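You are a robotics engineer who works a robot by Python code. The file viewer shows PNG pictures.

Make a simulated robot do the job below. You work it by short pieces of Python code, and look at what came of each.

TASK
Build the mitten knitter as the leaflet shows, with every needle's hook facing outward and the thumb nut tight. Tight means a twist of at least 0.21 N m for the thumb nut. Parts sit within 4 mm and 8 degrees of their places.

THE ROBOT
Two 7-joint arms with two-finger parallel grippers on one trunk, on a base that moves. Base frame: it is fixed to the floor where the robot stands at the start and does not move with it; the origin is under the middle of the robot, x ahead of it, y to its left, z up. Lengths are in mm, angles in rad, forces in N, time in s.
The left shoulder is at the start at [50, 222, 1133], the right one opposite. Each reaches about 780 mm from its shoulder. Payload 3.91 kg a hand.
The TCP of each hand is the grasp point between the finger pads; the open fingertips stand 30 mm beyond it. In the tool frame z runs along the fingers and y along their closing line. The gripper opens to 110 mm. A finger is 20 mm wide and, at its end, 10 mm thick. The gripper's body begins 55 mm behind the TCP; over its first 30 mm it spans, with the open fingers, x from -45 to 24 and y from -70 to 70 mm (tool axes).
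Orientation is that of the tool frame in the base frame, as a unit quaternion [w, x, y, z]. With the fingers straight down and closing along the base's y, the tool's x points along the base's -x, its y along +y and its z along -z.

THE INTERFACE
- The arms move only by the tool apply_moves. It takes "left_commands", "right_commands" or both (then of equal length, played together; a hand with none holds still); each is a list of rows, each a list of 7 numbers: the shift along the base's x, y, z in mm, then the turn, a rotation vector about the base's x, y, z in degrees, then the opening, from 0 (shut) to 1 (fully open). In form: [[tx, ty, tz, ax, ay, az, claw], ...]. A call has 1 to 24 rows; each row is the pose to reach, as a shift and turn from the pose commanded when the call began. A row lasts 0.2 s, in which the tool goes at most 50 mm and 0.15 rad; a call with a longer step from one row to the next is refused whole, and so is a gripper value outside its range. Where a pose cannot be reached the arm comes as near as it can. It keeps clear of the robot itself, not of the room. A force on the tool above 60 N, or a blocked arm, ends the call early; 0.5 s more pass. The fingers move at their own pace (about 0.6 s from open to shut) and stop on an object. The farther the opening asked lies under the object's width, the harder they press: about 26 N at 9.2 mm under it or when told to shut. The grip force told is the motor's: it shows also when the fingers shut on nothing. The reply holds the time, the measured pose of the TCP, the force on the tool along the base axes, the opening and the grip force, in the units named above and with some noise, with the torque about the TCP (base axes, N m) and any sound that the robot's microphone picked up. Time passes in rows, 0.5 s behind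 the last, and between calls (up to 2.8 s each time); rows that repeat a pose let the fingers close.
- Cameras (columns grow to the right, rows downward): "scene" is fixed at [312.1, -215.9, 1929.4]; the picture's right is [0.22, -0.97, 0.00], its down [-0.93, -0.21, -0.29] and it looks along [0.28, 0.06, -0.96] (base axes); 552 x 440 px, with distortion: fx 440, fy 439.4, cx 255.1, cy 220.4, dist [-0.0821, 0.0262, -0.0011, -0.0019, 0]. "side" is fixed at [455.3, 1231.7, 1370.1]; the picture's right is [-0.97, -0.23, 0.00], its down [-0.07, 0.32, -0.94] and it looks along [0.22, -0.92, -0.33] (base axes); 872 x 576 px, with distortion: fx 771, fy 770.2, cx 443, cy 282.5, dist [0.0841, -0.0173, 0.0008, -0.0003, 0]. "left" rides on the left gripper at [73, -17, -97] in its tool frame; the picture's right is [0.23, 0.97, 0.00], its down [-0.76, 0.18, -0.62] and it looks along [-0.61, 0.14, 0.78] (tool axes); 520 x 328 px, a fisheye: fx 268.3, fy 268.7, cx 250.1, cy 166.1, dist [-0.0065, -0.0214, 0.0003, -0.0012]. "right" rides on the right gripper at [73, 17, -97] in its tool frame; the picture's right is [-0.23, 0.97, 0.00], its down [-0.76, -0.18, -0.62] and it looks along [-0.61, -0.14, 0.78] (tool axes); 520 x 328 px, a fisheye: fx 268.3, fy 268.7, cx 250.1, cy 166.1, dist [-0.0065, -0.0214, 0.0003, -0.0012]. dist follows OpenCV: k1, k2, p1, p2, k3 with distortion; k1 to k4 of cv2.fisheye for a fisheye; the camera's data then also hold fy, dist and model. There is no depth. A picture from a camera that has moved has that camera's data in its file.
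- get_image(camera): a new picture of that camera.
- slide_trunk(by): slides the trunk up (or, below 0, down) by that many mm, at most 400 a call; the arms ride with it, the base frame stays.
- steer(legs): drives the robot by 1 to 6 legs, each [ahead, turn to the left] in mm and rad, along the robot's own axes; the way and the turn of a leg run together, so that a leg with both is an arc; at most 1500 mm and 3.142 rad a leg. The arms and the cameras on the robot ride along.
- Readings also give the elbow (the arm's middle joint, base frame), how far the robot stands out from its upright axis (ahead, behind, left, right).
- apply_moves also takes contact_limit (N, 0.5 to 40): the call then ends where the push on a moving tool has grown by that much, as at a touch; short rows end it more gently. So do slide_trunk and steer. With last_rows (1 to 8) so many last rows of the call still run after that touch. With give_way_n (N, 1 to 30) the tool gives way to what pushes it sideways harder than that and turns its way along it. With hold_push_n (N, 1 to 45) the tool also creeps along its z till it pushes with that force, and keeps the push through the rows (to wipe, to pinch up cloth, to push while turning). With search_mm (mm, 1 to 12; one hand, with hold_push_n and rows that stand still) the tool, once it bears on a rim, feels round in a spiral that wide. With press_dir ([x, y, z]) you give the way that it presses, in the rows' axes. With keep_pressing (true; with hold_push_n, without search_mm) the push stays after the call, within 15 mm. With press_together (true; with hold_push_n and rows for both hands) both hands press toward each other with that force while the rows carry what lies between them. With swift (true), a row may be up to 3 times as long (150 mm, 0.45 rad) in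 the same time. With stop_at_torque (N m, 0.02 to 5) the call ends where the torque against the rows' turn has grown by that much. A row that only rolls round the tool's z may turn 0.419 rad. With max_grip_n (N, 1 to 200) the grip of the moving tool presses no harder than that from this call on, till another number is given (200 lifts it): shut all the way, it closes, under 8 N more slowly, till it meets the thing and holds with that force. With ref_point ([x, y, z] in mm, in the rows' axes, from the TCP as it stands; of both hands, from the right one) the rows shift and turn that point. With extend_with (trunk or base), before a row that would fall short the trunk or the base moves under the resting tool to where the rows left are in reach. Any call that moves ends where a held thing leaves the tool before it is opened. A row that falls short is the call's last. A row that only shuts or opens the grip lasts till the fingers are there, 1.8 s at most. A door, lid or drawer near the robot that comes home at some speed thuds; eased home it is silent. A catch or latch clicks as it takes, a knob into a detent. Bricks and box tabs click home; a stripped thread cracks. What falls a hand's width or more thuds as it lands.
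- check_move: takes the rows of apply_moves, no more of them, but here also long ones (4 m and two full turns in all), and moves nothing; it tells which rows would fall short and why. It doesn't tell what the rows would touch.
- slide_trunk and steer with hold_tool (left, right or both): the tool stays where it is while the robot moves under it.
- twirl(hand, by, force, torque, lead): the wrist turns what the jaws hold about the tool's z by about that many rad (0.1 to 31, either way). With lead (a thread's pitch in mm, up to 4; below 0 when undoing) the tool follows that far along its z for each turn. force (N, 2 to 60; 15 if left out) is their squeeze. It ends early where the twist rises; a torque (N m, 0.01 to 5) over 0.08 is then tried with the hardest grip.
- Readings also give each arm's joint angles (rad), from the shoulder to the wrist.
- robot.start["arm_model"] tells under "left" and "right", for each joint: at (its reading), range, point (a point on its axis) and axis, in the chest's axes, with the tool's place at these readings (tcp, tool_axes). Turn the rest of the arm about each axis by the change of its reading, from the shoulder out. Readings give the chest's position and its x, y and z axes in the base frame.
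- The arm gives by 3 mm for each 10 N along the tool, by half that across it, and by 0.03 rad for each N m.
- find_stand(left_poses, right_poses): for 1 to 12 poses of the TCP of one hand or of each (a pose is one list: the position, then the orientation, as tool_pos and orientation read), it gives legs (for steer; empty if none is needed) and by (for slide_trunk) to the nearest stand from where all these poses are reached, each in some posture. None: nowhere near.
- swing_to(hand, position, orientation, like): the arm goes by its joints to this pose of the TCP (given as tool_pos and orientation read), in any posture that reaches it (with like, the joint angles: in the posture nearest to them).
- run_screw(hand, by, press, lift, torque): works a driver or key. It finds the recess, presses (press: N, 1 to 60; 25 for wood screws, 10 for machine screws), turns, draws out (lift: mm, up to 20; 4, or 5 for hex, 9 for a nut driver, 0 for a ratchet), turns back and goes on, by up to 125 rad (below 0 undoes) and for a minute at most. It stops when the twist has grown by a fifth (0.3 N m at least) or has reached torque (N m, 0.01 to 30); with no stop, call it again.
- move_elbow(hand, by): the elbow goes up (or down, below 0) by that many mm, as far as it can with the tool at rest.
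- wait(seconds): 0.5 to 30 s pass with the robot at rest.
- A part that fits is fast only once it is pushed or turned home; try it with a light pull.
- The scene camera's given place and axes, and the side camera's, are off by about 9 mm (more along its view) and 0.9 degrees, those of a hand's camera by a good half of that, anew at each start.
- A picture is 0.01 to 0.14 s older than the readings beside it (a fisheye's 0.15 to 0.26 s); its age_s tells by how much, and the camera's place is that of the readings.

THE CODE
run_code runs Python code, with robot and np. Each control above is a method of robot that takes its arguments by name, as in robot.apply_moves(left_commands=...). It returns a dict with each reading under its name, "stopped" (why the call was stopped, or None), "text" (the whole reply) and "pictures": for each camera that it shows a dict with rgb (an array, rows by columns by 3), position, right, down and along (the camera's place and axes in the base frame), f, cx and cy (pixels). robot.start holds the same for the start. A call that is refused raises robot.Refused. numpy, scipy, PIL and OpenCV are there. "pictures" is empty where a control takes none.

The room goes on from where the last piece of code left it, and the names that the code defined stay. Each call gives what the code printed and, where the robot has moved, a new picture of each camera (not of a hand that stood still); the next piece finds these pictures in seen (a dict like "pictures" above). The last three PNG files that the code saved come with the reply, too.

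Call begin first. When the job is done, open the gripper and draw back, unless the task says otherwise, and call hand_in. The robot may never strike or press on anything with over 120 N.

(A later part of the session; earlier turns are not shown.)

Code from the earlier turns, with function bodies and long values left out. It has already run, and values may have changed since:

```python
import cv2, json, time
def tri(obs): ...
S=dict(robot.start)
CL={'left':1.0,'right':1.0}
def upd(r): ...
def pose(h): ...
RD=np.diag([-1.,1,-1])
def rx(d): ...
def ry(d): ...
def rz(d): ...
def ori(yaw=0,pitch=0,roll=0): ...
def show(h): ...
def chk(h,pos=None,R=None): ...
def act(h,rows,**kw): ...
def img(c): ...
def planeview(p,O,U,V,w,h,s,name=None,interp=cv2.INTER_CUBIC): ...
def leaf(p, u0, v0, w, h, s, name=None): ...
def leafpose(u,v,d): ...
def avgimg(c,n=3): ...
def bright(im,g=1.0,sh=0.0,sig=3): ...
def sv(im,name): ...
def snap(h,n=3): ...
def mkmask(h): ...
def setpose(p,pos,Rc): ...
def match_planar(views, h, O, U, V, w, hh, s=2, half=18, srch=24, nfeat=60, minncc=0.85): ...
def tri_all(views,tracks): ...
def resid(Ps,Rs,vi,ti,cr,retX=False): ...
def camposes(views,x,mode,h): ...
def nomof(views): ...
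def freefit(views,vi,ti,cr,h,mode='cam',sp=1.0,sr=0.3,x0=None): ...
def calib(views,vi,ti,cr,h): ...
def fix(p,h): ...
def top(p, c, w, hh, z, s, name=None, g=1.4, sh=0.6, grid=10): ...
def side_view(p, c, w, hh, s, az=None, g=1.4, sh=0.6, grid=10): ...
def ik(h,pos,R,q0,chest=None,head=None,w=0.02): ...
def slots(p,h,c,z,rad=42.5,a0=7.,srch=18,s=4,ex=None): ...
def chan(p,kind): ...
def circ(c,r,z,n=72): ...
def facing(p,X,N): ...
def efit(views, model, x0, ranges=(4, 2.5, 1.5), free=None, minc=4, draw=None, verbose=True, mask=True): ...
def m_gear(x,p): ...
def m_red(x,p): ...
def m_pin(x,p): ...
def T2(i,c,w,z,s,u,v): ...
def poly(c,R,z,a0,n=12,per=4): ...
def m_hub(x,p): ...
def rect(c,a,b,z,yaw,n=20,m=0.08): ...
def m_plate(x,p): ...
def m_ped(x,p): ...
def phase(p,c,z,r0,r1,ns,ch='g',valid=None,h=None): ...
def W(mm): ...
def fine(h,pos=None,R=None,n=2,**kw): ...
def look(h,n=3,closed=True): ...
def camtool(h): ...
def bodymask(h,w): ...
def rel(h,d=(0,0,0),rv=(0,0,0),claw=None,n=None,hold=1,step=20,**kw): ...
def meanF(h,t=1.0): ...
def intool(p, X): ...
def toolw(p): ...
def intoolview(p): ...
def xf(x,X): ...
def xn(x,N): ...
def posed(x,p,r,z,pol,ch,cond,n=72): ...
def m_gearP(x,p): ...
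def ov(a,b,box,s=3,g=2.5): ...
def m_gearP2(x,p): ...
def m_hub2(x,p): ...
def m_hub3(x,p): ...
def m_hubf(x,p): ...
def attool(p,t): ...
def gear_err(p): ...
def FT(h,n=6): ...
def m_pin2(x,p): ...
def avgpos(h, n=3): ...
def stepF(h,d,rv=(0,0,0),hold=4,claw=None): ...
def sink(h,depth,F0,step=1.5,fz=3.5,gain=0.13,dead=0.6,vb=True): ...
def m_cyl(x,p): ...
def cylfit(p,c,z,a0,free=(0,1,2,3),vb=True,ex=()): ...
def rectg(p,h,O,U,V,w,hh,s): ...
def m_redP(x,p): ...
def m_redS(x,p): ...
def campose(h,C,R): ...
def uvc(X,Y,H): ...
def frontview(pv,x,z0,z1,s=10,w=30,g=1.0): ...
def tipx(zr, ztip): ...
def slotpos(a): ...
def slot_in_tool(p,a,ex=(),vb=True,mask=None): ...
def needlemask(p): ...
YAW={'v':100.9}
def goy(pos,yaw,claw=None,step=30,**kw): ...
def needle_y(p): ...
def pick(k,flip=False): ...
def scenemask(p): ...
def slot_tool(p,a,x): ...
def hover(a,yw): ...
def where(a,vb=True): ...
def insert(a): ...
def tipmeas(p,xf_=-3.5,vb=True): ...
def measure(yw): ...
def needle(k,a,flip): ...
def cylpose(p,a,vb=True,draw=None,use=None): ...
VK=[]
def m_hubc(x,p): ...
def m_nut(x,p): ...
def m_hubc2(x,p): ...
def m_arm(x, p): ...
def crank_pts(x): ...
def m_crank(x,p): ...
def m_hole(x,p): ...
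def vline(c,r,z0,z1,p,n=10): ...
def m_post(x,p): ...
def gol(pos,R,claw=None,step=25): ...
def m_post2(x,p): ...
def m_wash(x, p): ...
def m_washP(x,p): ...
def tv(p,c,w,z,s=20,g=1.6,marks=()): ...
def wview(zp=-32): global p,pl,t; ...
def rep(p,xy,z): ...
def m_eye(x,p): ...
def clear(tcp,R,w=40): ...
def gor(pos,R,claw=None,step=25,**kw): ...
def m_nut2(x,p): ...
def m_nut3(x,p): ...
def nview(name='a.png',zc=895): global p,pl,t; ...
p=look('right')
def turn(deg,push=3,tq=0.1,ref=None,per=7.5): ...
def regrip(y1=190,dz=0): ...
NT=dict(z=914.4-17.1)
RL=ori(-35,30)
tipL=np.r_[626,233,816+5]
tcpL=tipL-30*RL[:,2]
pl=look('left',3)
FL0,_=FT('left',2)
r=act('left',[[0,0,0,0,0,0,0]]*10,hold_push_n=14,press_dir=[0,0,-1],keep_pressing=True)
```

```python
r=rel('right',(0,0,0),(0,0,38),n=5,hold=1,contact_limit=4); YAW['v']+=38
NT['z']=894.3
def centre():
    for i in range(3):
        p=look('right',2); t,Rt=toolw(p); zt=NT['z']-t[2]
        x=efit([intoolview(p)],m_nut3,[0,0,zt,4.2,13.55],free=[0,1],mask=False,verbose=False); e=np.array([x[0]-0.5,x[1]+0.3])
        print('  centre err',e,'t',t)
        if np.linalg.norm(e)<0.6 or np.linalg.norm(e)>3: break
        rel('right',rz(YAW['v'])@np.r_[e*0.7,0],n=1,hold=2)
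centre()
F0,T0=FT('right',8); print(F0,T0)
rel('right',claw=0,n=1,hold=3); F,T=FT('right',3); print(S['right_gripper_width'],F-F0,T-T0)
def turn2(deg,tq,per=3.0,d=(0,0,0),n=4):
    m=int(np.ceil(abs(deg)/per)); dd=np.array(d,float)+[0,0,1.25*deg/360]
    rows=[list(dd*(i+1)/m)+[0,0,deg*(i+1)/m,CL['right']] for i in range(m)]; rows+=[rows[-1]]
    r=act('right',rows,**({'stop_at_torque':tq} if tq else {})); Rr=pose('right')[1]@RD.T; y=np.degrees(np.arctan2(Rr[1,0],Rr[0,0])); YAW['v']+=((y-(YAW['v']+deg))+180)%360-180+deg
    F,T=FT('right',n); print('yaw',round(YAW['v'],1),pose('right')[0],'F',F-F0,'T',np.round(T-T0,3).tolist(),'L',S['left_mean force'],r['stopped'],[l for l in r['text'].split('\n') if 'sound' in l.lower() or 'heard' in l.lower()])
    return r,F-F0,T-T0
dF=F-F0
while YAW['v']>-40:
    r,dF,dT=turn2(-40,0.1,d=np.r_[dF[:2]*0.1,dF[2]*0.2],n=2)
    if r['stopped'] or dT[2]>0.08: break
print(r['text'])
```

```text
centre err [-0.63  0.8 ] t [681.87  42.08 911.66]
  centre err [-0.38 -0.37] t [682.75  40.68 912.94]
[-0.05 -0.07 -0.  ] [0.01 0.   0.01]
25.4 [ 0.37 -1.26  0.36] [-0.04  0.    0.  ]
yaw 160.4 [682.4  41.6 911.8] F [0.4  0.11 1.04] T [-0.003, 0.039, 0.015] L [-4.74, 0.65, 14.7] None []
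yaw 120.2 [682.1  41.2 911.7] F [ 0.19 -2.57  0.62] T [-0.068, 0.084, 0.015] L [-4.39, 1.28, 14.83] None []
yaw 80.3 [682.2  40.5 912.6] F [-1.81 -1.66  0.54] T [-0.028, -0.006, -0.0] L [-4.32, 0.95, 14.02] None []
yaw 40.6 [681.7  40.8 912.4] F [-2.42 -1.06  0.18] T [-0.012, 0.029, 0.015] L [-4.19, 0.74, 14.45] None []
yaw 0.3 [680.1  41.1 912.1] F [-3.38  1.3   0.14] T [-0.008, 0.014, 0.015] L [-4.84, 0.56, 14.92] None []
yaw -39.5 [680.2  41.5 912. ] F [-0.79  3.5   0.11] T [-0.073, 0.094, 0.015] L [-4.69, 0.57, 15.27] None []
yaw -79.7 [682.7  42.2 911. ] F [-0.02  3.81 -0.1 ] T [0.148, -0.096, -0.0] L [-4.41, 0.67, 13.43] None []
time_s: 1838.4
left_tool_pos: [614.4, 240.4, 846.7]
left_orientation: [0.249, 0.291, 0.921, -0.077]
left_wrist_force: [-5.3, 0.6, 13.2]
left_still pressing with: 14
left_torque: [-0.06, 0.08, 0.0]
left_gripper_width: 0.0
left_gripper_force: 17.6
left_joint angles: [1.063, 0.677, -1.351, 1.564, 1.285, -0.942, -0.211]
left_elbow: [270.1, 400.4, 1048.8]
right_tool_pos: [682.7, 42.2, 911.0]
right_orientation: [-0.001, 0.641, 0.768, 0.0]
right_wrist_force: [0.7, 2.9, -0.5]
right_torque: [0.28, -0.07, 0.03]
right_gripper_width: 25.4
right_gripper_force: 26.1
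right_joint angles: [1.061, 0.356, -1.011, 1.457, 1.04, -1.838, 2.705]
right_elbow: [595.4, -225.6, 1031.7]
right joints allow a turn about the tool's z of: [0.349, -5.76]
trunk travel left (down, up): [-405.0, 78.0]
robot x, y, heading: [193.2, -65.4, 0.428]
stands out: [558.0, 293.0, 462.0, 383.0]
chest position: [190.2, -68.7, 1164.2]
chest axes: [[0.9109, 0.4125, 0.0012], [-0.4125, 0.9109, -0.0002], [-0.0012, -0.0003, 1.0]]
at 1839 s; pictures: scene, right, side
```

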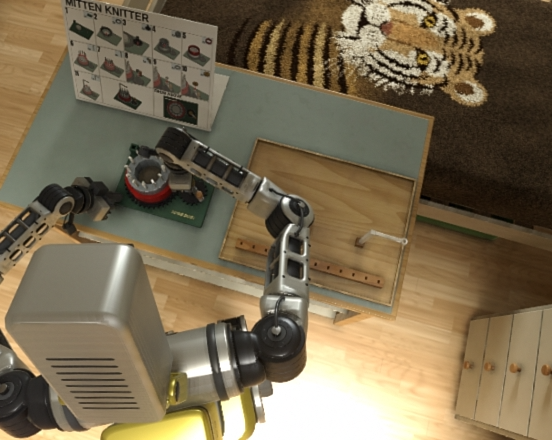

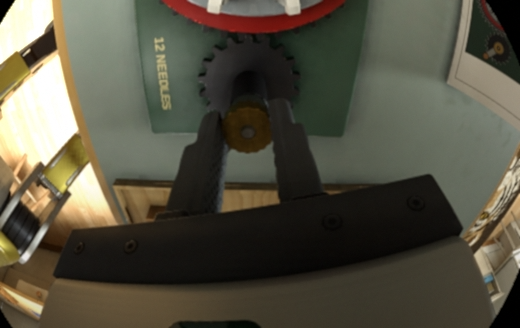

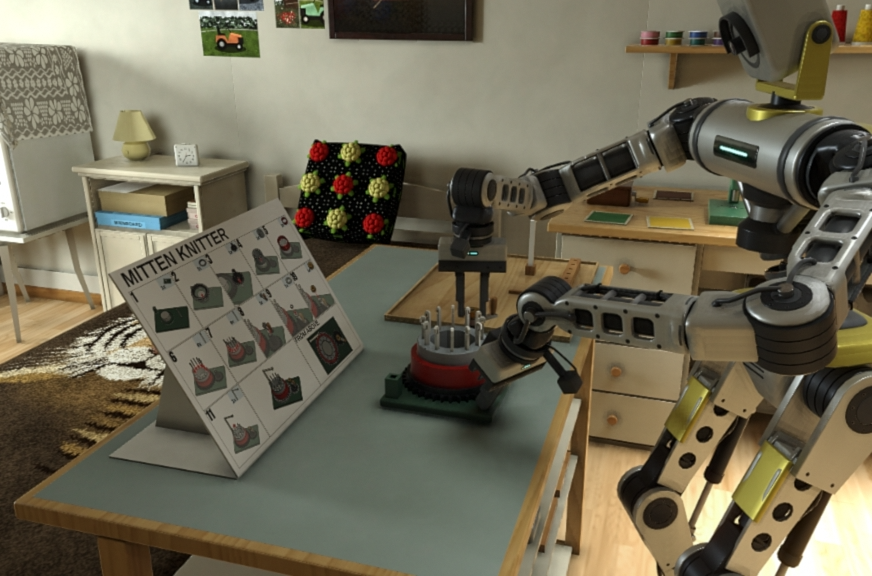

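```python
def centre(b=1.1):
    for i in range(3):
        p=look('right',2); t,Rt=toolw(p); zt=NT['z']-t[2]
        x=efit([intoolview(p)],m_nut3,[0,0,zt,4.2,13.55],free=[0,1],mask=False,verbose=False); e=np.array([x[0]-b,x[1]+0.3])
        print('  centre err',e,'t',t)
        if np.linalg.norm(e)<0.6 or np.linalg.norm(e)>3: break
        rel('right',rz(YAW['v'])@np.r_[e*0.7,0],n=1,hold=2)
def back(y1):
    F,T=FT('right',2); dF=F-F0
    rel('right',np.r_[dF[:2]*0.15,dF[2]*0.3],n=1,hold=1); rel('right',claw=W(34),n=1,hold=2)
    deg=y1-YAW['v']
    while deg>1:
        s=min(deg,150); r=rel('right',(0,0,0),(0,0,s),n=int(np.ceil(s/8)),hold=1,contact_limit=4); YAW['v']+=s; deg-=s; assert not r['stopped']
back(200); NT['z']-=0.97; centre()
F0,T0=FT('right',8); print(F0,T0)
rel('right',claw=0,n=1,hold=3); F,T=FT('right',3); print(S['right_gripper_width'],F-F0,T-T0); dF=F-F0
while YAW['v']>-40:
    r,dF,dT=turn2(-40,0.1,d=np.r_[dF[:2]*0.1,dF[2]*0.2],n=2)
    if r['stopped'] or dT[2]>0.08: break
```

```text
centre err [-1.44  0.13] t [681.95  40.51 911.52]
  centre err [-0.04  0.23] t [683.28  40.98 912.34]
[ 0.07  0.04 -0.06] [-0. -0.  0.]
26.5 [ 0.19 -0.18  0.37] [-0.01  0.   -0.03]
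yaw 160.2 [683.1  40.4 913.2] F [ 3.01 -4.21  1.34] T [0.05, 0.005, 0.003] L [-4.25, 1.57, 13.36] None []
yaw 119.8 [683.6  40.1 911.2] F [-1.94 -5.48  2.06] T [-0.005, 0.02, 0.048] L [-4.07, 1.29, 13.94] None []
yaw 80.2 [681.3  39.  911.1] F [-1.93 -3.13  0.23] T [0.025, -0.06, 0.032] L [-4.7, 1.15, 14.46] None []
yaw 66.9 [681.   39.1 911.1] F [0.31 0.48 0.61] T [-0.03, 0.04, -0.062] L [-5.07, 0.84, 14.86] stopped in row 6 (right hand): the torque grew by the amount asked; the commanded pose is now the measured one []
at 1879 s; pictures: scene, right, side
```

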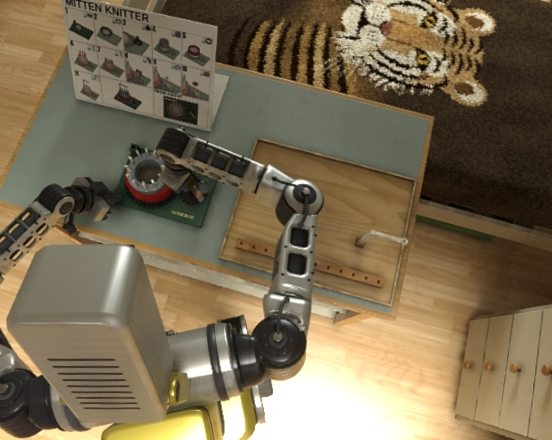

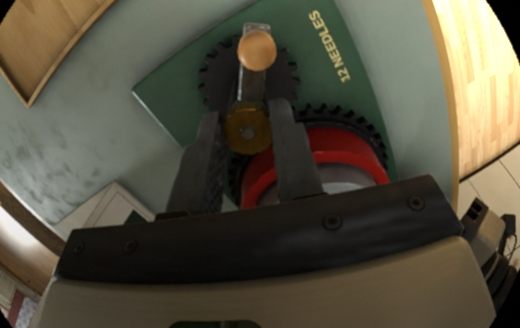

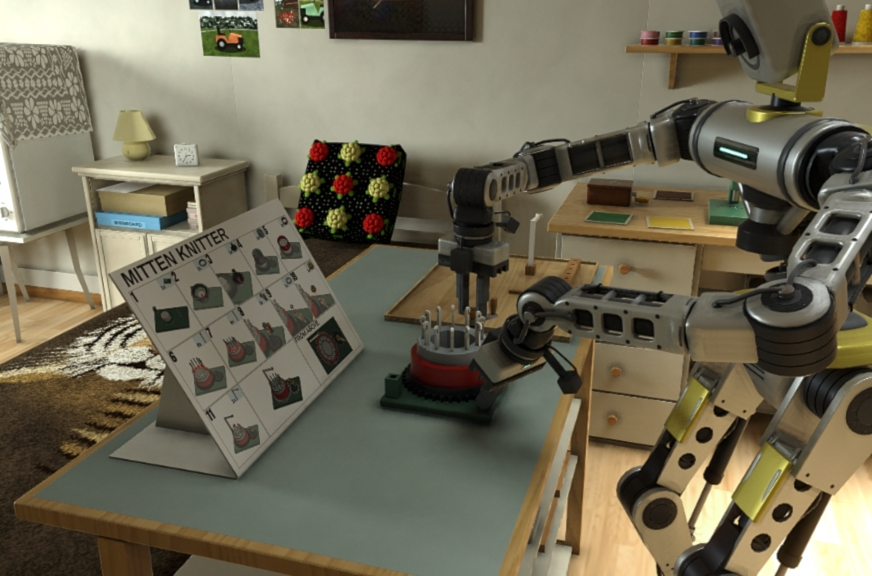

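```python
PT0=look('right',2)
for i in range(30):
    r,dF,dT=turn2(-2,None,per=1.0,d=np.r_[dF[:2]*0.08*(np.linalg.norm(dF[:2])>1.5),0],n=4)
    if r['stopped'] or dT[2]>0.24: break
PT1=look('right',2)
sv(np.hstack([top(q,(668,26),100,100,873,7,g=1.8) for q in (PT0,PT1)]),'a.png')
```

```text
yaw 65.5 [680.9  39.1 911.1] F [-0.22  1.05  0.53] T [0.005, 0.06, 0.048] L [-4.66, 0.9, 15.16] None []
yaw 63.5 [680.9  39.1 911.1] F [-0.05  0.91  0.76] T [-0.017, 0.042, 0.032] L [-4.68, 0.82, 15.05] None []
yaw 61.6 [680.8  39.2 911.1] F [-0.4   0.72  0.77] T [-0.01, 0.042, 0.048] L [-4.44, 1.17, 15.0] None []
yaw 59.6 [680.8  39.2 911.1] F [-0.42  0.99  0.8 ] T [-0.028, 0.052, 0.045] L [-4.21, 0.65, 15.27] None []
yaw 57.6 [680.8  39.2 911.1] F [-0.24  0.92  0.59] T [-0.018, 0.053, 0.062] L [-4.56, 1.34, 14.88] None []
yaw 55.5 [681.7  39.2 911.1] F [-0.22  0.83  0.53] T [-0.007, 0.052, 0.035] L [-4.38, 0.9, 15.28] None []
yaw 53.7 [681.7  39.2 911.1] F [-0.31  0.87  0.39] T [-0.018, 0.055, 0.057] L [-4.61, 0.95, 14.83] None []
yaw 51.8 [681.6  39.3 911.1] F [-0.21  0.89  0.54] T [-0.03, 0.042, 0.07] L [-5.01, 0.53, 14.98] None []
yaw 49.8 [681.6  39.3 911.1] F [-0.23  0.97  0.57] T [-0.028, 0.04, 0.058] L [-4.38, 0.68, 14.93] None []
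yaw 47.5 [681.5  39.3 911.1] F [-0.55  0.91  0.56] T [-0.025, 0.027, 0.07] L [-4.43, 0.72, 14.84] None []
yaw 45.9 [681.5  39.4 911. ] F [-2.7  -0.37  0.59] T [0.0, 0.022, 0.07] L [-4.13, 0.62, 14.28] None []
yaw 43.7 [681.5  39.4 911. ] F [-0.13  1.04  0.65] T [-0.007, 0.06, 0.048] L [-4.41, 0.65, 14.59] None []
yaw 41.6 [681.4  39.4 911. ] F [-0.41  0.88  0.67] T [-0.015, 0.055, 0.062] L [-4.55, 0.64, 14.79] None []
yaw 39.5 [681.5  39.5 911. ] F [-0.24  0.97  0.79] T [-0.025, 0.08, 0.062] L [-4.45, 0.81, 14.87] None []
yaw 37.7 [681.4  39.5 911. ] F [-0.19  1.13  0.85] T [-0.04, 0.06, 0.072] L [-4.0, 1.11, 15.19] None []
yaw 35.6 [681.4  39.6 911. ] F [-0.2   0.77  0.69] T [-0.038, 0.042, 0.068] L [-4.49, 0.79, 14.89] None []
yaw 33.7 [681.4  39.6 911. ] F [-0.3   1.07  0.49] T [-0.007, 0.06, 0.062] L [-4.11, 0.54, 14.96] None []
yaw 31.7 [681.3  39.7 911. ] F [-0.19  1.08  0.61] T [-0.02, 0.057, 0.088] L [-4.16, 0.58, 15.0] None []
yaw 29.9 [681.3  39.7 911. ] F [-0.34  0.85  0.63] T [-0.025, 0.048, 0.09] L [-3.96, 1.33, 14.92] None []
yaw 27.8 [681.2  39.7 911. ] F [-0.27  3.37  0.  ] T [-0.053, 0.03, 0.095] L [-4.52, 0.7, 14.95] None []
yaw 25.8 [680.   40.2 912.4] F [-0.25  1.06  0.8 ] T [-0.035, 0.035, 0.08] L [-4.24, 0.91, 14.28] None []
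yaw 23.9 [680.   40.2 912.4] F [-3.27 -0.06  0.77] T [-0.015, 0.025, 0.085] L [-3.99, 1.02, 14.23] None []
yaw 21.6 [680.   40.3 912.4] F [-0.58  0.85  0.66] T [-0.018, 0.038, 0.068] L [-3.99, 1.14, 14.57] None []
yaw 19.7 [680.   40.3 912.4] F [-0.54  1.08  0.68] T [-0.022, 0.055, 0.08] L [-4.45, 1.06, 14.56] None []
yaw 17.9 [680.   40.4 912.4] F [-0.37  0.79  0.41] T [-0.03, 0.027, 0.09] L [-4.15, 1.42, 14.56] None []
yaw 15.6 [680.   40.4 912.4] F [-0.48  1.11  0.62] T [-0.01, 0.052, 0.075] L [-4.53, 1.05, 15.07] None []
yaw 13.8 [680.   40.5 912.4] F [-0.37  0.99  0.64] T [-0.02, 0.04, 0.082] L [-4.13, 0.77, 14.72] None []
yaw 11.8 [680.   40.6 912.4] F [-0.56  0.85 -0.04] T [-0.017, 0.065, 0.09] L [-4.4, 1.03, 14.61] None []
yaw 9.8 [680.   40.6 912.4] F [-0.44  0.86  0.44] T [-0.025, 0.06, 0.093] L [-4.11, 0.97, 14.6] None []
yaw 7.8 [679.9  40.7 912.4] F [-0.15  1.18  0.41] T [-0.03, 0.05, 0.088] L [-4.26, 0.62, 14.57] None []
at 1962 s; pictures: scene, right, side, a.png
```

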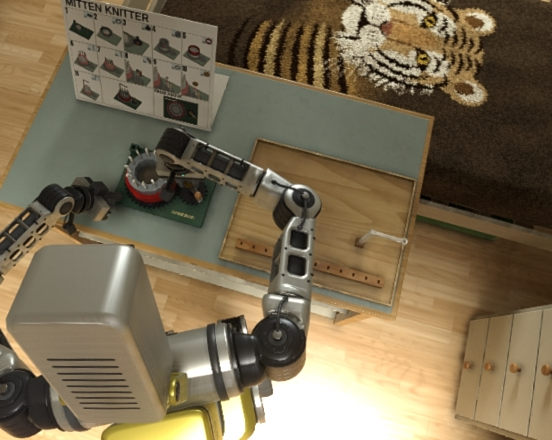

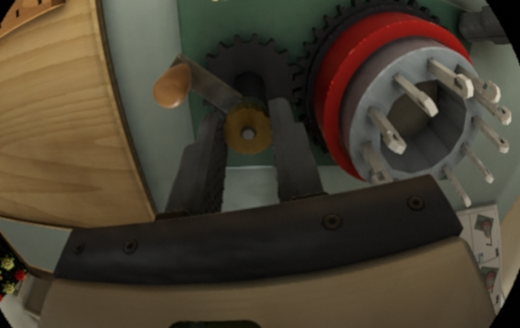

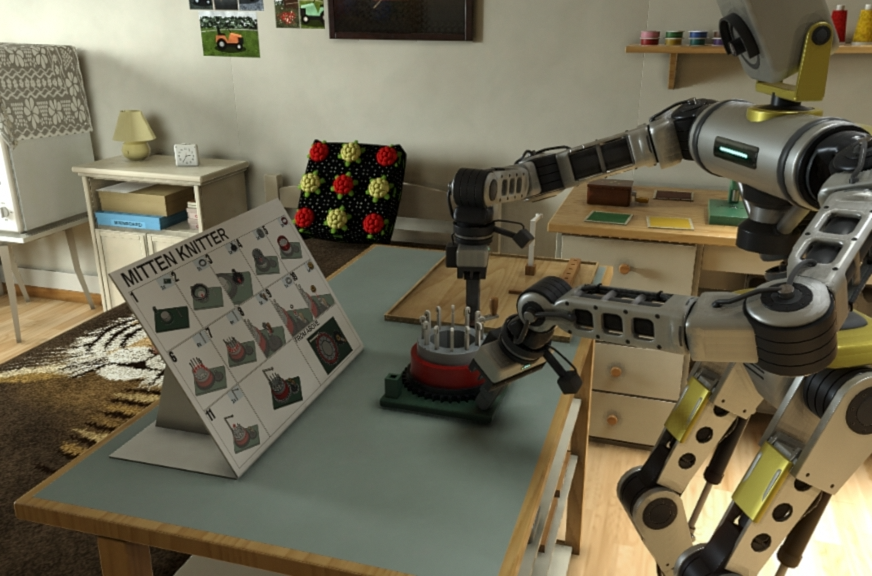

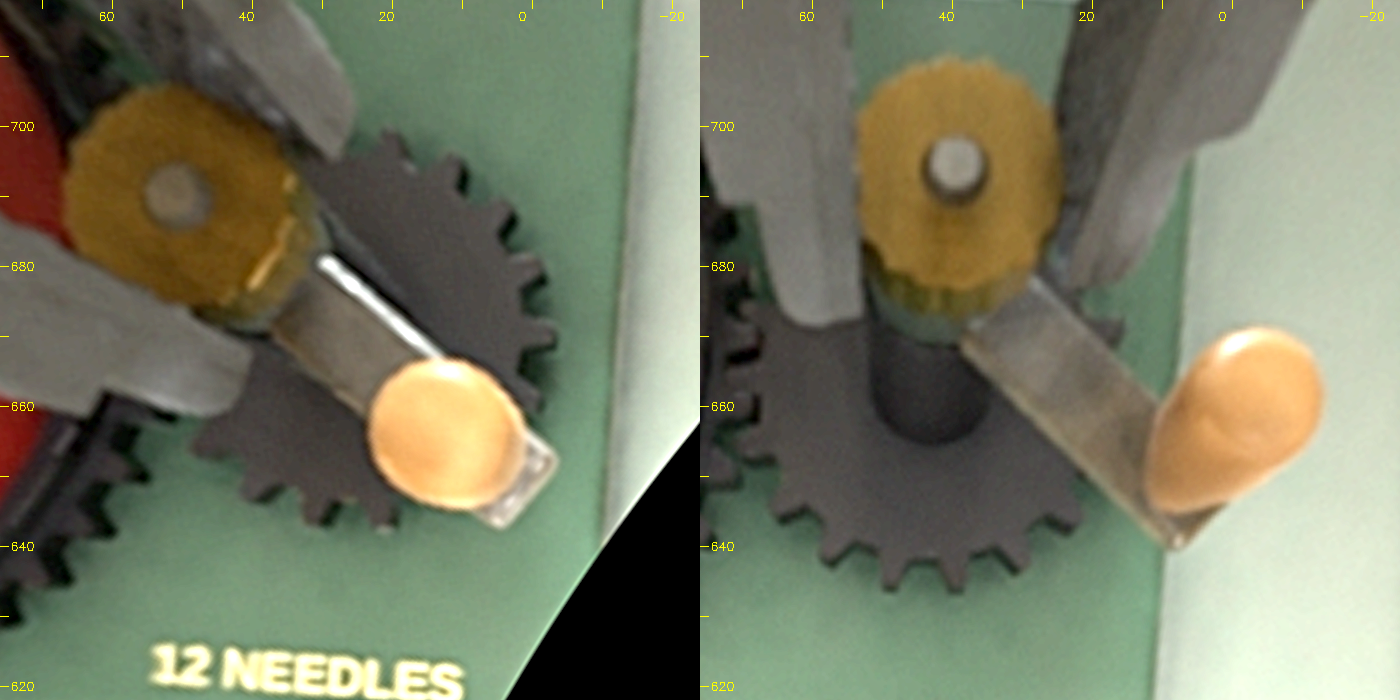

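```python
while YAW['v']>-45:
    r,dF,dT=turn2(-10,None,per=2.0,d=np.r_[dF[:2]*0.08*(np.linalg.norm(dF[:2])>1.5),0],n=5)
    if r['stopped'] or dT[2]>0.24: break
back(150)
PT2=look('right',2)
sv(np.hstack([top(q,(668,26),100,100,873,7,g=1.8) for q in (PT1,PT2)]),'a.png')
```

```text
yaw -1.9 [680.7  40.2 912.1] F [-0.49  3.87  0.29] T [-0.046, 0.065, 0.107] L [-3.94, 0.57, 14.65] None []
yaw -12.1 [680.8  40.4 912.1] F [-0.67  3.53  0.17] T [-0.07, 0.043, 0.112] L [-4.25, 1.16, 14.93] None []
yaw -21.9 [680.8  40.7 912.1] F [0.06 3.98 0.43] T [-0.052, 0.057, 0.115] L [-3.9, 0.38, 14.63] None []
yaw -31.8 [680.5  40.8 912.5] F [ 0.84 -0.19  0.61] T [0.07, -0.069, 0.324] L [-4.31, 1.14, 14.98] None []
at 1986 s; pictures: scene, right, side, a.png
```

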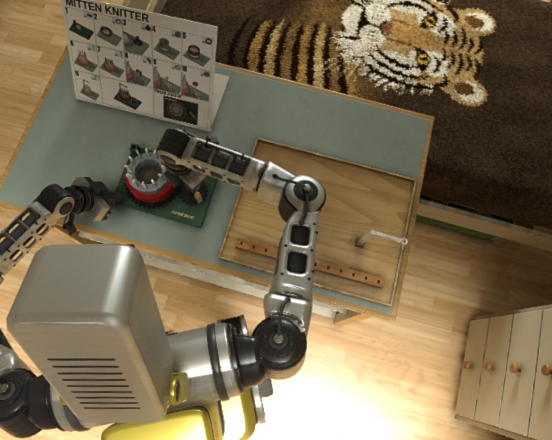

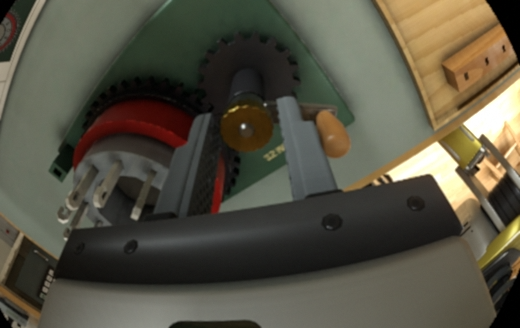

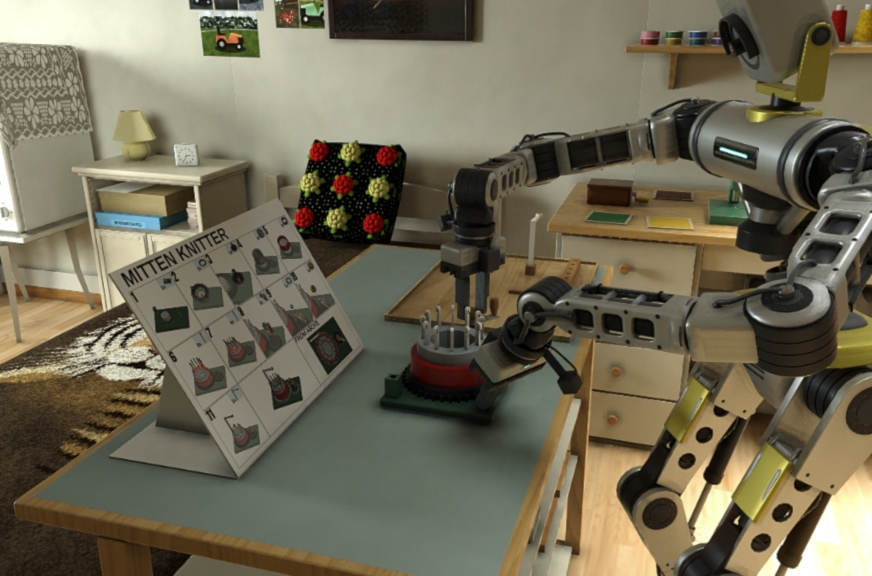

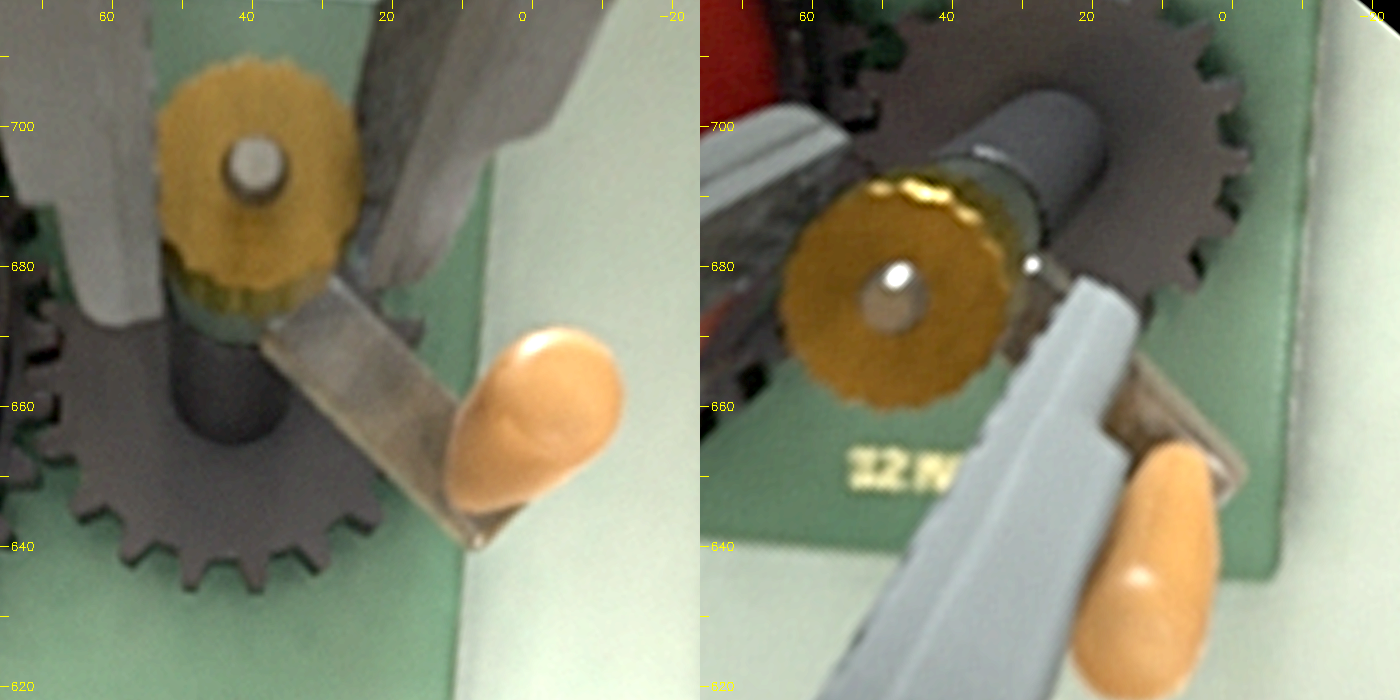

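```python
r=upd(robot.wait(seconds=0.5)); show('right'); show('left'); print(YAW,CL)
NT['z']=892.6; centre(0.3)
F0,T0=FT('right',10); print(F0,T0)
rel('right',claw=0,n=1,hold=3); F,T=FT('right',4); print(S['right_gripper_width'],F-F0,T-T0); dF=F-F0
PT3=look('right',2); y0=YAW['v']
for i in range(12):
    r,dF,dT=turn2(-0.5,None,per=0.25,d=np.r_[dF[:2]*0.08*(np.linalg.norm(dF[:2])>1.5),0],n=6)
    if r['stopped'] or dT[2]>0.28: break
print('turned',round(y0-YAW['v'],2))
```

```text
right t 1986.4 p [681.9  40.2 910.4] ypr [148.78  -0.35  -0.45] F [0.6, -0.1, -0.4] T [-0.02, 0.0, -0.04] w 34.2 g 0.0 stop None
   q [1.309, 0.452, -1.389, 1.471, 1.325, -1.606, -1.18] elb [617.6, -242.6, 1093.5] base [193.1, -65.4, 0.428] chest [189.3, -68.9, 1161.9]
left t 1986.4 p [615.1 241.3 845.7] ypr [-35.23  30.51   0.45] F [-2.3, 0.2, 14.3] T [-0.03, 0.05, -0.01] w 0.0 g 17.8 stop None
   q [1.065, 0.679, -1.347, 1.569, 1.281, -0.944, -0.209] elb [270.4, 399.7, 1046.7] base [193.1, -65.4, 0.428] chest [189.3, -68.9, 1161.9]
{'v': np.float64(150.0)} {'left': 0.0, 'right': 0.3090909090909091}
  centre err [-1.01 -0.23] t [682.23  39.45 911.46]
  centre err [-1.13 -0.08] t [682.24  39.46 911.46]
  centre err [-1.27  0.03] t [682.24  39.46 911.46]
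[ 0.11  0.15 -0.01] [ 0. -0.  0.]
26.2 [-0.87 -0.73  0.4 ] [-0.01  0.01  0.04]
yaw 148.8 [683.8  40.6 911.2] F [-1.24  0.5  -0.13] T [-0.007, 0.005, 0.259] L [-2.71, 1.13, 14.3] None []
yaw 148.7 [683.9  40.6 911.2] F [-0.81  0.25 -0.14] T [-0.012, 0.028, 0.344] L [-2.57, 0.98, 14.72] None []
turned 1.32
at 2007 s; pictures: scene, right, side
```

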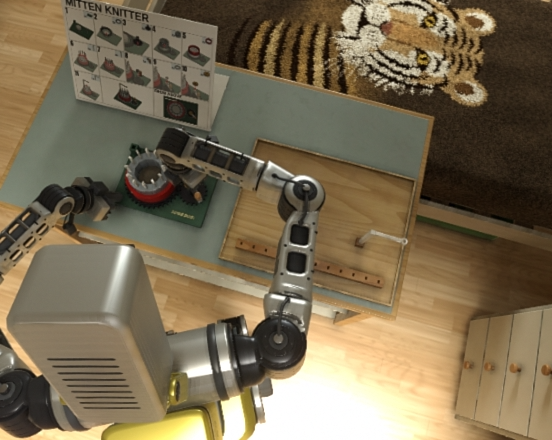

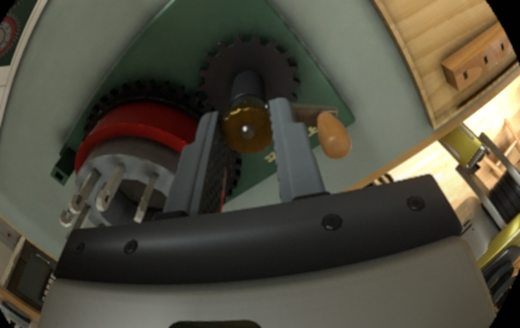

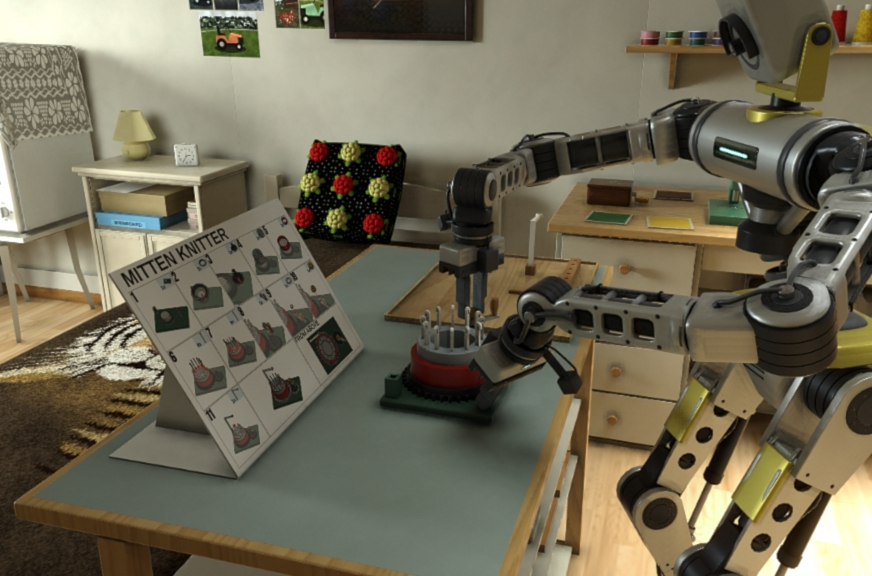

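```python
rel('right',claw=W(34),n=2,hold=2)
r=rel('right',(0,0,45),step=6,contact_limit=3); assert not r['stopped']
r=rel('left',(0,0,6),n=4,hold=1); print(meanF('left')-FL0)
rel('left',(-10,6,30),step=8)
goy((690,20,975),100,claw=W(90))
PD=look('right',3)
gol((570,255,920),ori(-35,35)); gol((525,140,930),ori(-38,52)); gol((560,30,905),ori(-45,62))
pl=look('left',4)
sv(np.hstack([side_view(pl,(675,30,880),90,80,8,g=1.8),top(PD,(668,26),100,100,873,6.4,g=1.6)]),'a.png'); show('right'); show('left')
```

```text
[0.86 0.77 4.26]
right t 2022.8 p [689.4  21.5 977. ] ypr [100.23   0.07  -0.09] F [-0.5, -0.9, 0.1] T [0.02, -0.03, -0.01] w 89.5 g 0.0 stop None
   q [1.398, 0.51, -1.302, 1.527, 1.407, -1.744, -0.342] elb [625.8, -257.5, 1117.7] base [193.1, -65.4, 0.428] chest [191.5, -68.8, 1160.1]
left t 2022.8 p [558.9  31.2 904.1] ypr [-44.49  61.72  -0.27] F [-0.4, -0.2, -1.0] T [-0.02, 0.03, -0.01] w 0.0 g 17.9 stop None
   q [0.763, 0.585, -1.29, 2.044, 0.714, -0.609, 0.208] elb [252.4, 364.0, 974.8] base [193.1, -65.4, 0.428] chest [191.5, -68.8, 1160.1]
at 2023 s; pictures: scene, right, left, side, a.png
```

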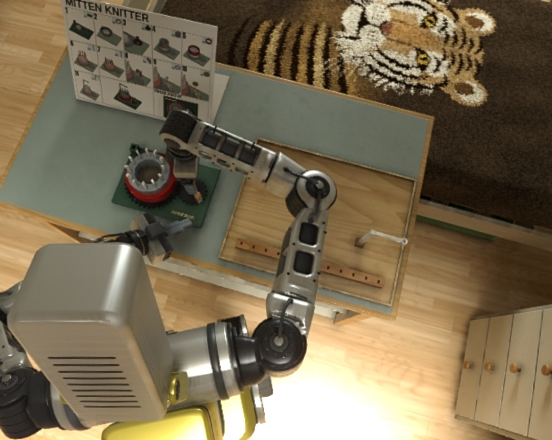

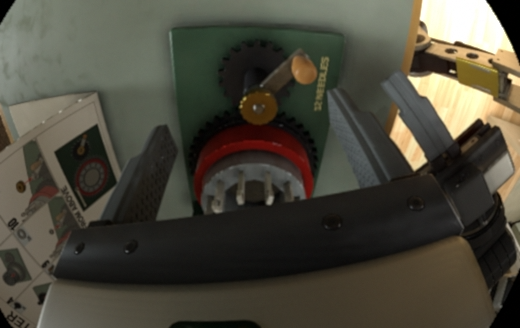

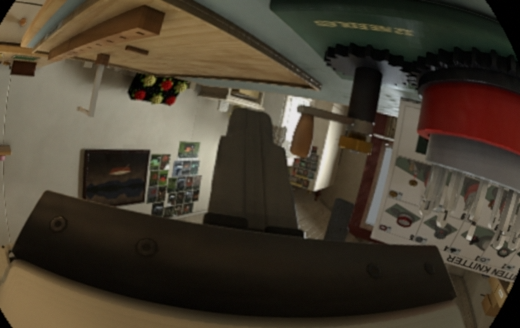

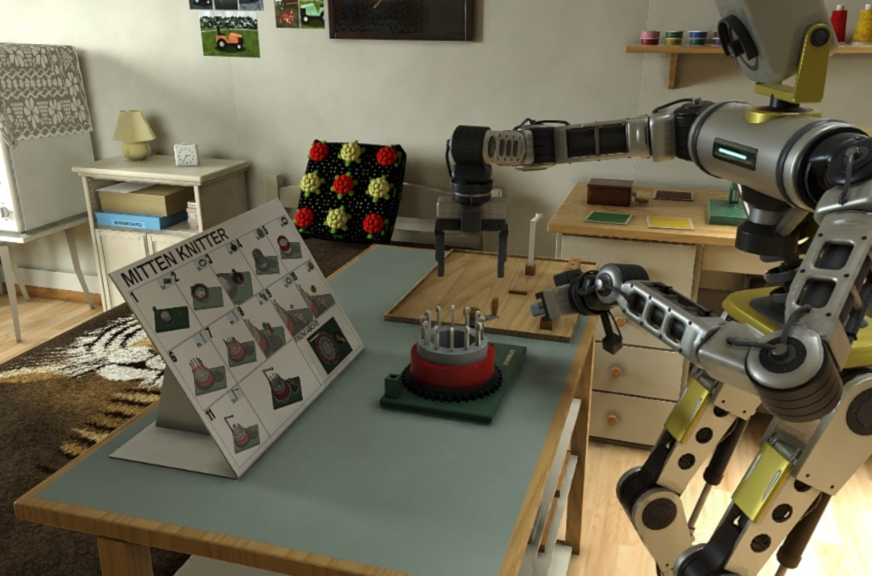

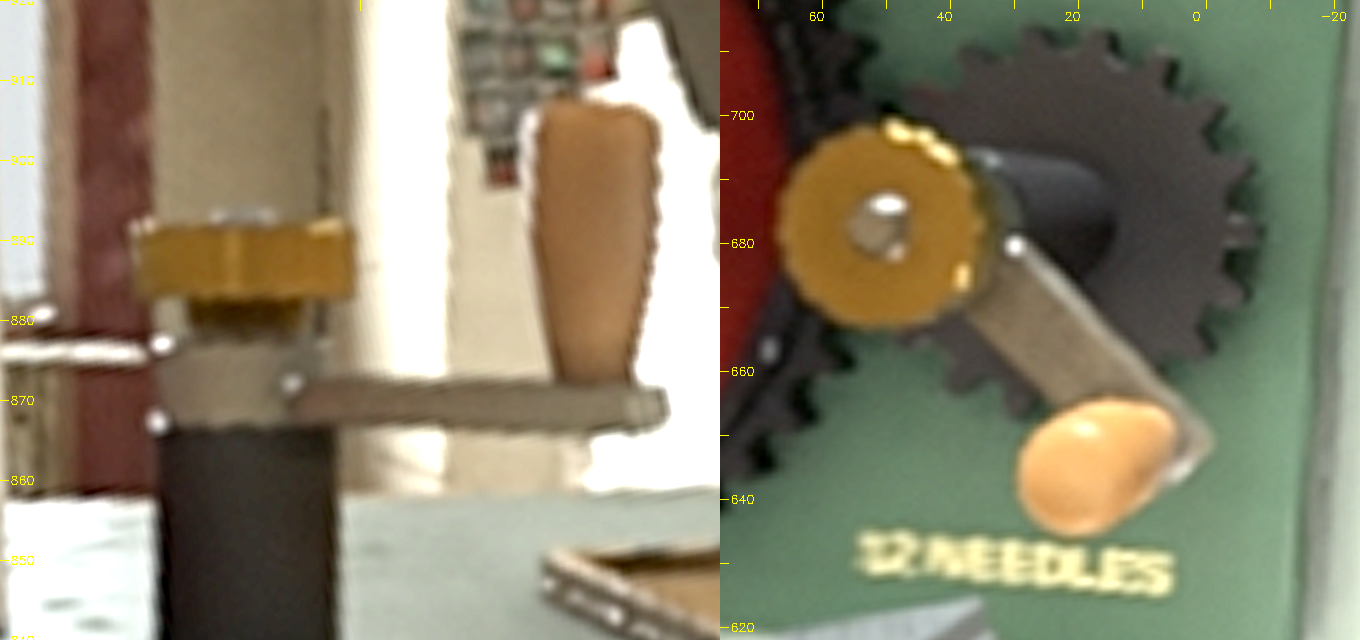

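```python
goy((660,-60,1040),20)
gol((510,130,1005),ori(-30,62))
r=upd(robot.steer(legs=[[0,-0.578],[-165,0],[0,0.65],[178,0],[0,-0.04]])); print(r['stopped']); show('right'); show('left')
Rr=pose('right')[1]@RD.T; YAW['v']=float(np.degrees(np.arctan2(Rr[1,0],Rr[0,0]))); print(YAW)
for P_,y_ in[((765,227,1010),-94),((765,227,940),-94),((636,-427,925),-94),((636,-427,1040),-94)]:
    q,e,elb=ik('right',np.array(P_),ori(y_),np.r_[S['right_joint angles'][:6],2.0]); print(P_,q,round(e,1),elb)
```

```text
None
right t 2034.1 p [ 652.4   66.5 1039.2] ypr [22.04  0.23 -0.04] F [-0.5, 0.2, -0.7] T [0.03, -0.02, 0.04] w 89.5 g 0.1 stop None
   q [1.532, 0.787, -1.299, 1.84, 1.607, -1.813, 1.129] elb [614.7, -213.2, 1157.7] base [186.7, 39.7, 0.464] chest [185.5, 41.2, 1163.2]
left t 2034.1 p [ 497.2  251.7 1006.4] ypr [-28.2   62.08  -0.05] F [0.4, -0.2, -0.4] T [0.01, 0.0, 0.03] w 0.0 g 18.7 stop None
   q [0.773, 0.948, -1.023, 2.44, 0.73, -0.803, 0.501] elb [153.1, 531.1, 1034.5] base [186.7, 39.7, 0.464] chest [185.5, 41.2, 1163.2]
{'v': 22.035305293697533}
(765, 227, 1010) [ 1.58  0.08 -1.41  0.65  1.45 -1.68  2.66] 0.0 [ 598.36   -6.89 1170.59]
(765, 227, 940) [ 1.47  0.08 -1.43  0.65  1.4  -1.57  2.66] 0.0 [ 597.52   -8.09 1134.68]
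(636, -427, 925) [ 1.48  2.02 -1.68  1.65  1.59 -1.37  1.73] 0.0 [ 352.89 -432.76 1170.94]
(636, -427, 1040) [ 1.6   2.01 -1.37  1.64  1.57 -1.8   1.73] 0.0 [ 355.05 -432.68 1164.  ]
at 2034 s; pictures: scene, right, left, side
```

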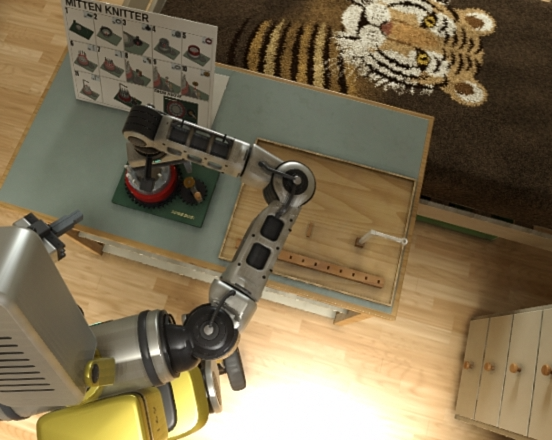

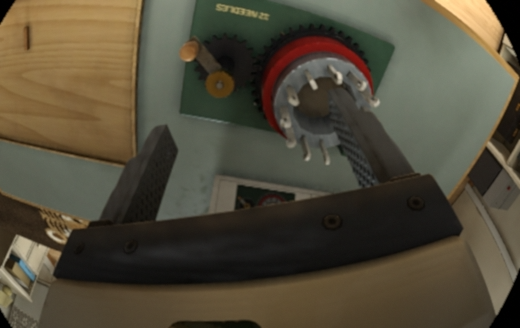

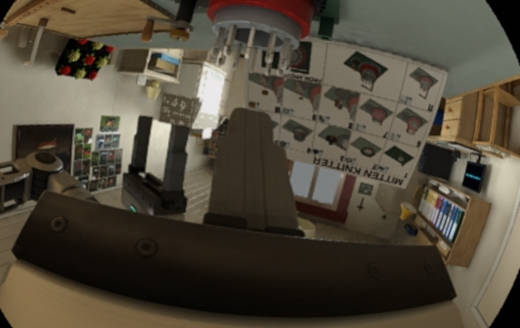

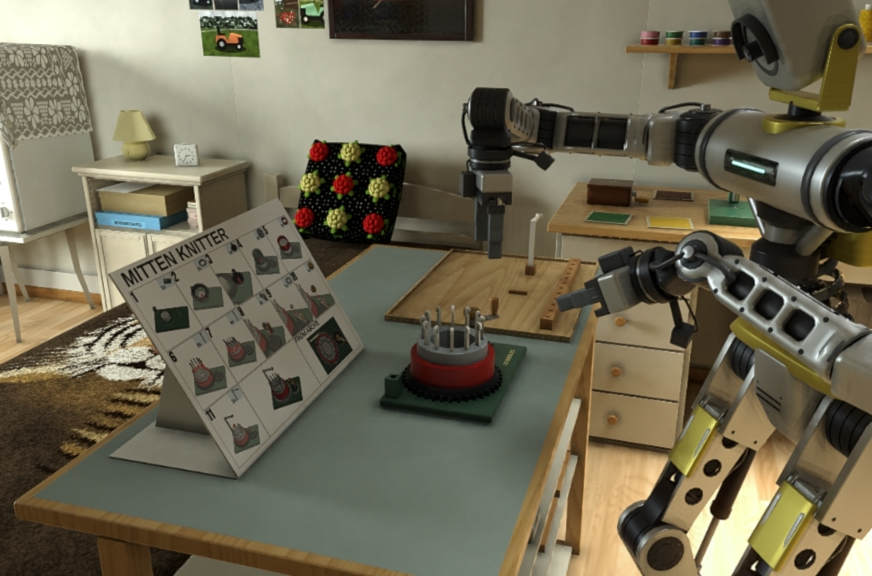

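```python
for a_,b_ in [((212,130),(363,349)),((76,99),(238,476)),((216,27),(278,199))]:
    print(tri([(seen['scene'],a_),(seen['side'],b_)]))
RLs=ori(18,62); tL=campose('left',(570,268,872),RLs); print(tL)
gol((560,300,980),ori(0,62)); gol(tL+[-20,0,30],RLs); gol(tL,RLs,step=12)
goy((720,170,1020),-40,claw=W(60)); VS=[look('right')]
goy((765,227,1000),-94); VS.append(look('right'))
goy((765,227,935),-94,step=12,claw=W(40)); VS.append(look('right',4))
pl=look('left',4)
sv(np.hstack([top(q,(765,227),44,44,849.5,12,g=1.8) for q in VS]),'a.png')
sv(side_view(pl,(765,227,870),110,130,6,g=1.8),'b.png'); show('right'); show('left')
```

```text
(array([878.22,  40.21, 806.76]), [0.84, 1.33])
(array([894.87, 461.05, 810.49]), [2.87, 6.6])
(array([1018.07,   42.42, 1070.3 ]), [1.69, 2.32])
[674.58 316.92 888.75]
right t 2046.6 p [765.5 225.5 934.3] ypr [-94.05   0.16   0.17] F [0.2, 0.4, -0.5] T [-0.02, -0.03, 0.03] w 39.7 g 0.0 stop None
   q [1.445, 0.086, -1.396, 0.648, 1.361, -1.569, 2.656] elb [596.0, -9.3, 1131.5] base [186.8, 39.8, 0.463] chest [186.6, 41.6, 1163.0]
left t 2046.6 p [672.3 317.9 888.9] ypr [17.82 62.33  0.12] F [0.2, 0.7, 0.6] T [0.0, 0.0, 0.02] w 0.0 g 18.3 stop None
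   q [0.654, 0.295, -1.025, 1.66, -0.173, -1.082, 1.026] elb [265.1, 409.9, 939.8] base [186.8, 39.8, 0.463] chest [186.6, 41.6, 1163.0]
at 2047 s; pictures: scene, right, left, side, a.png, b.png
```

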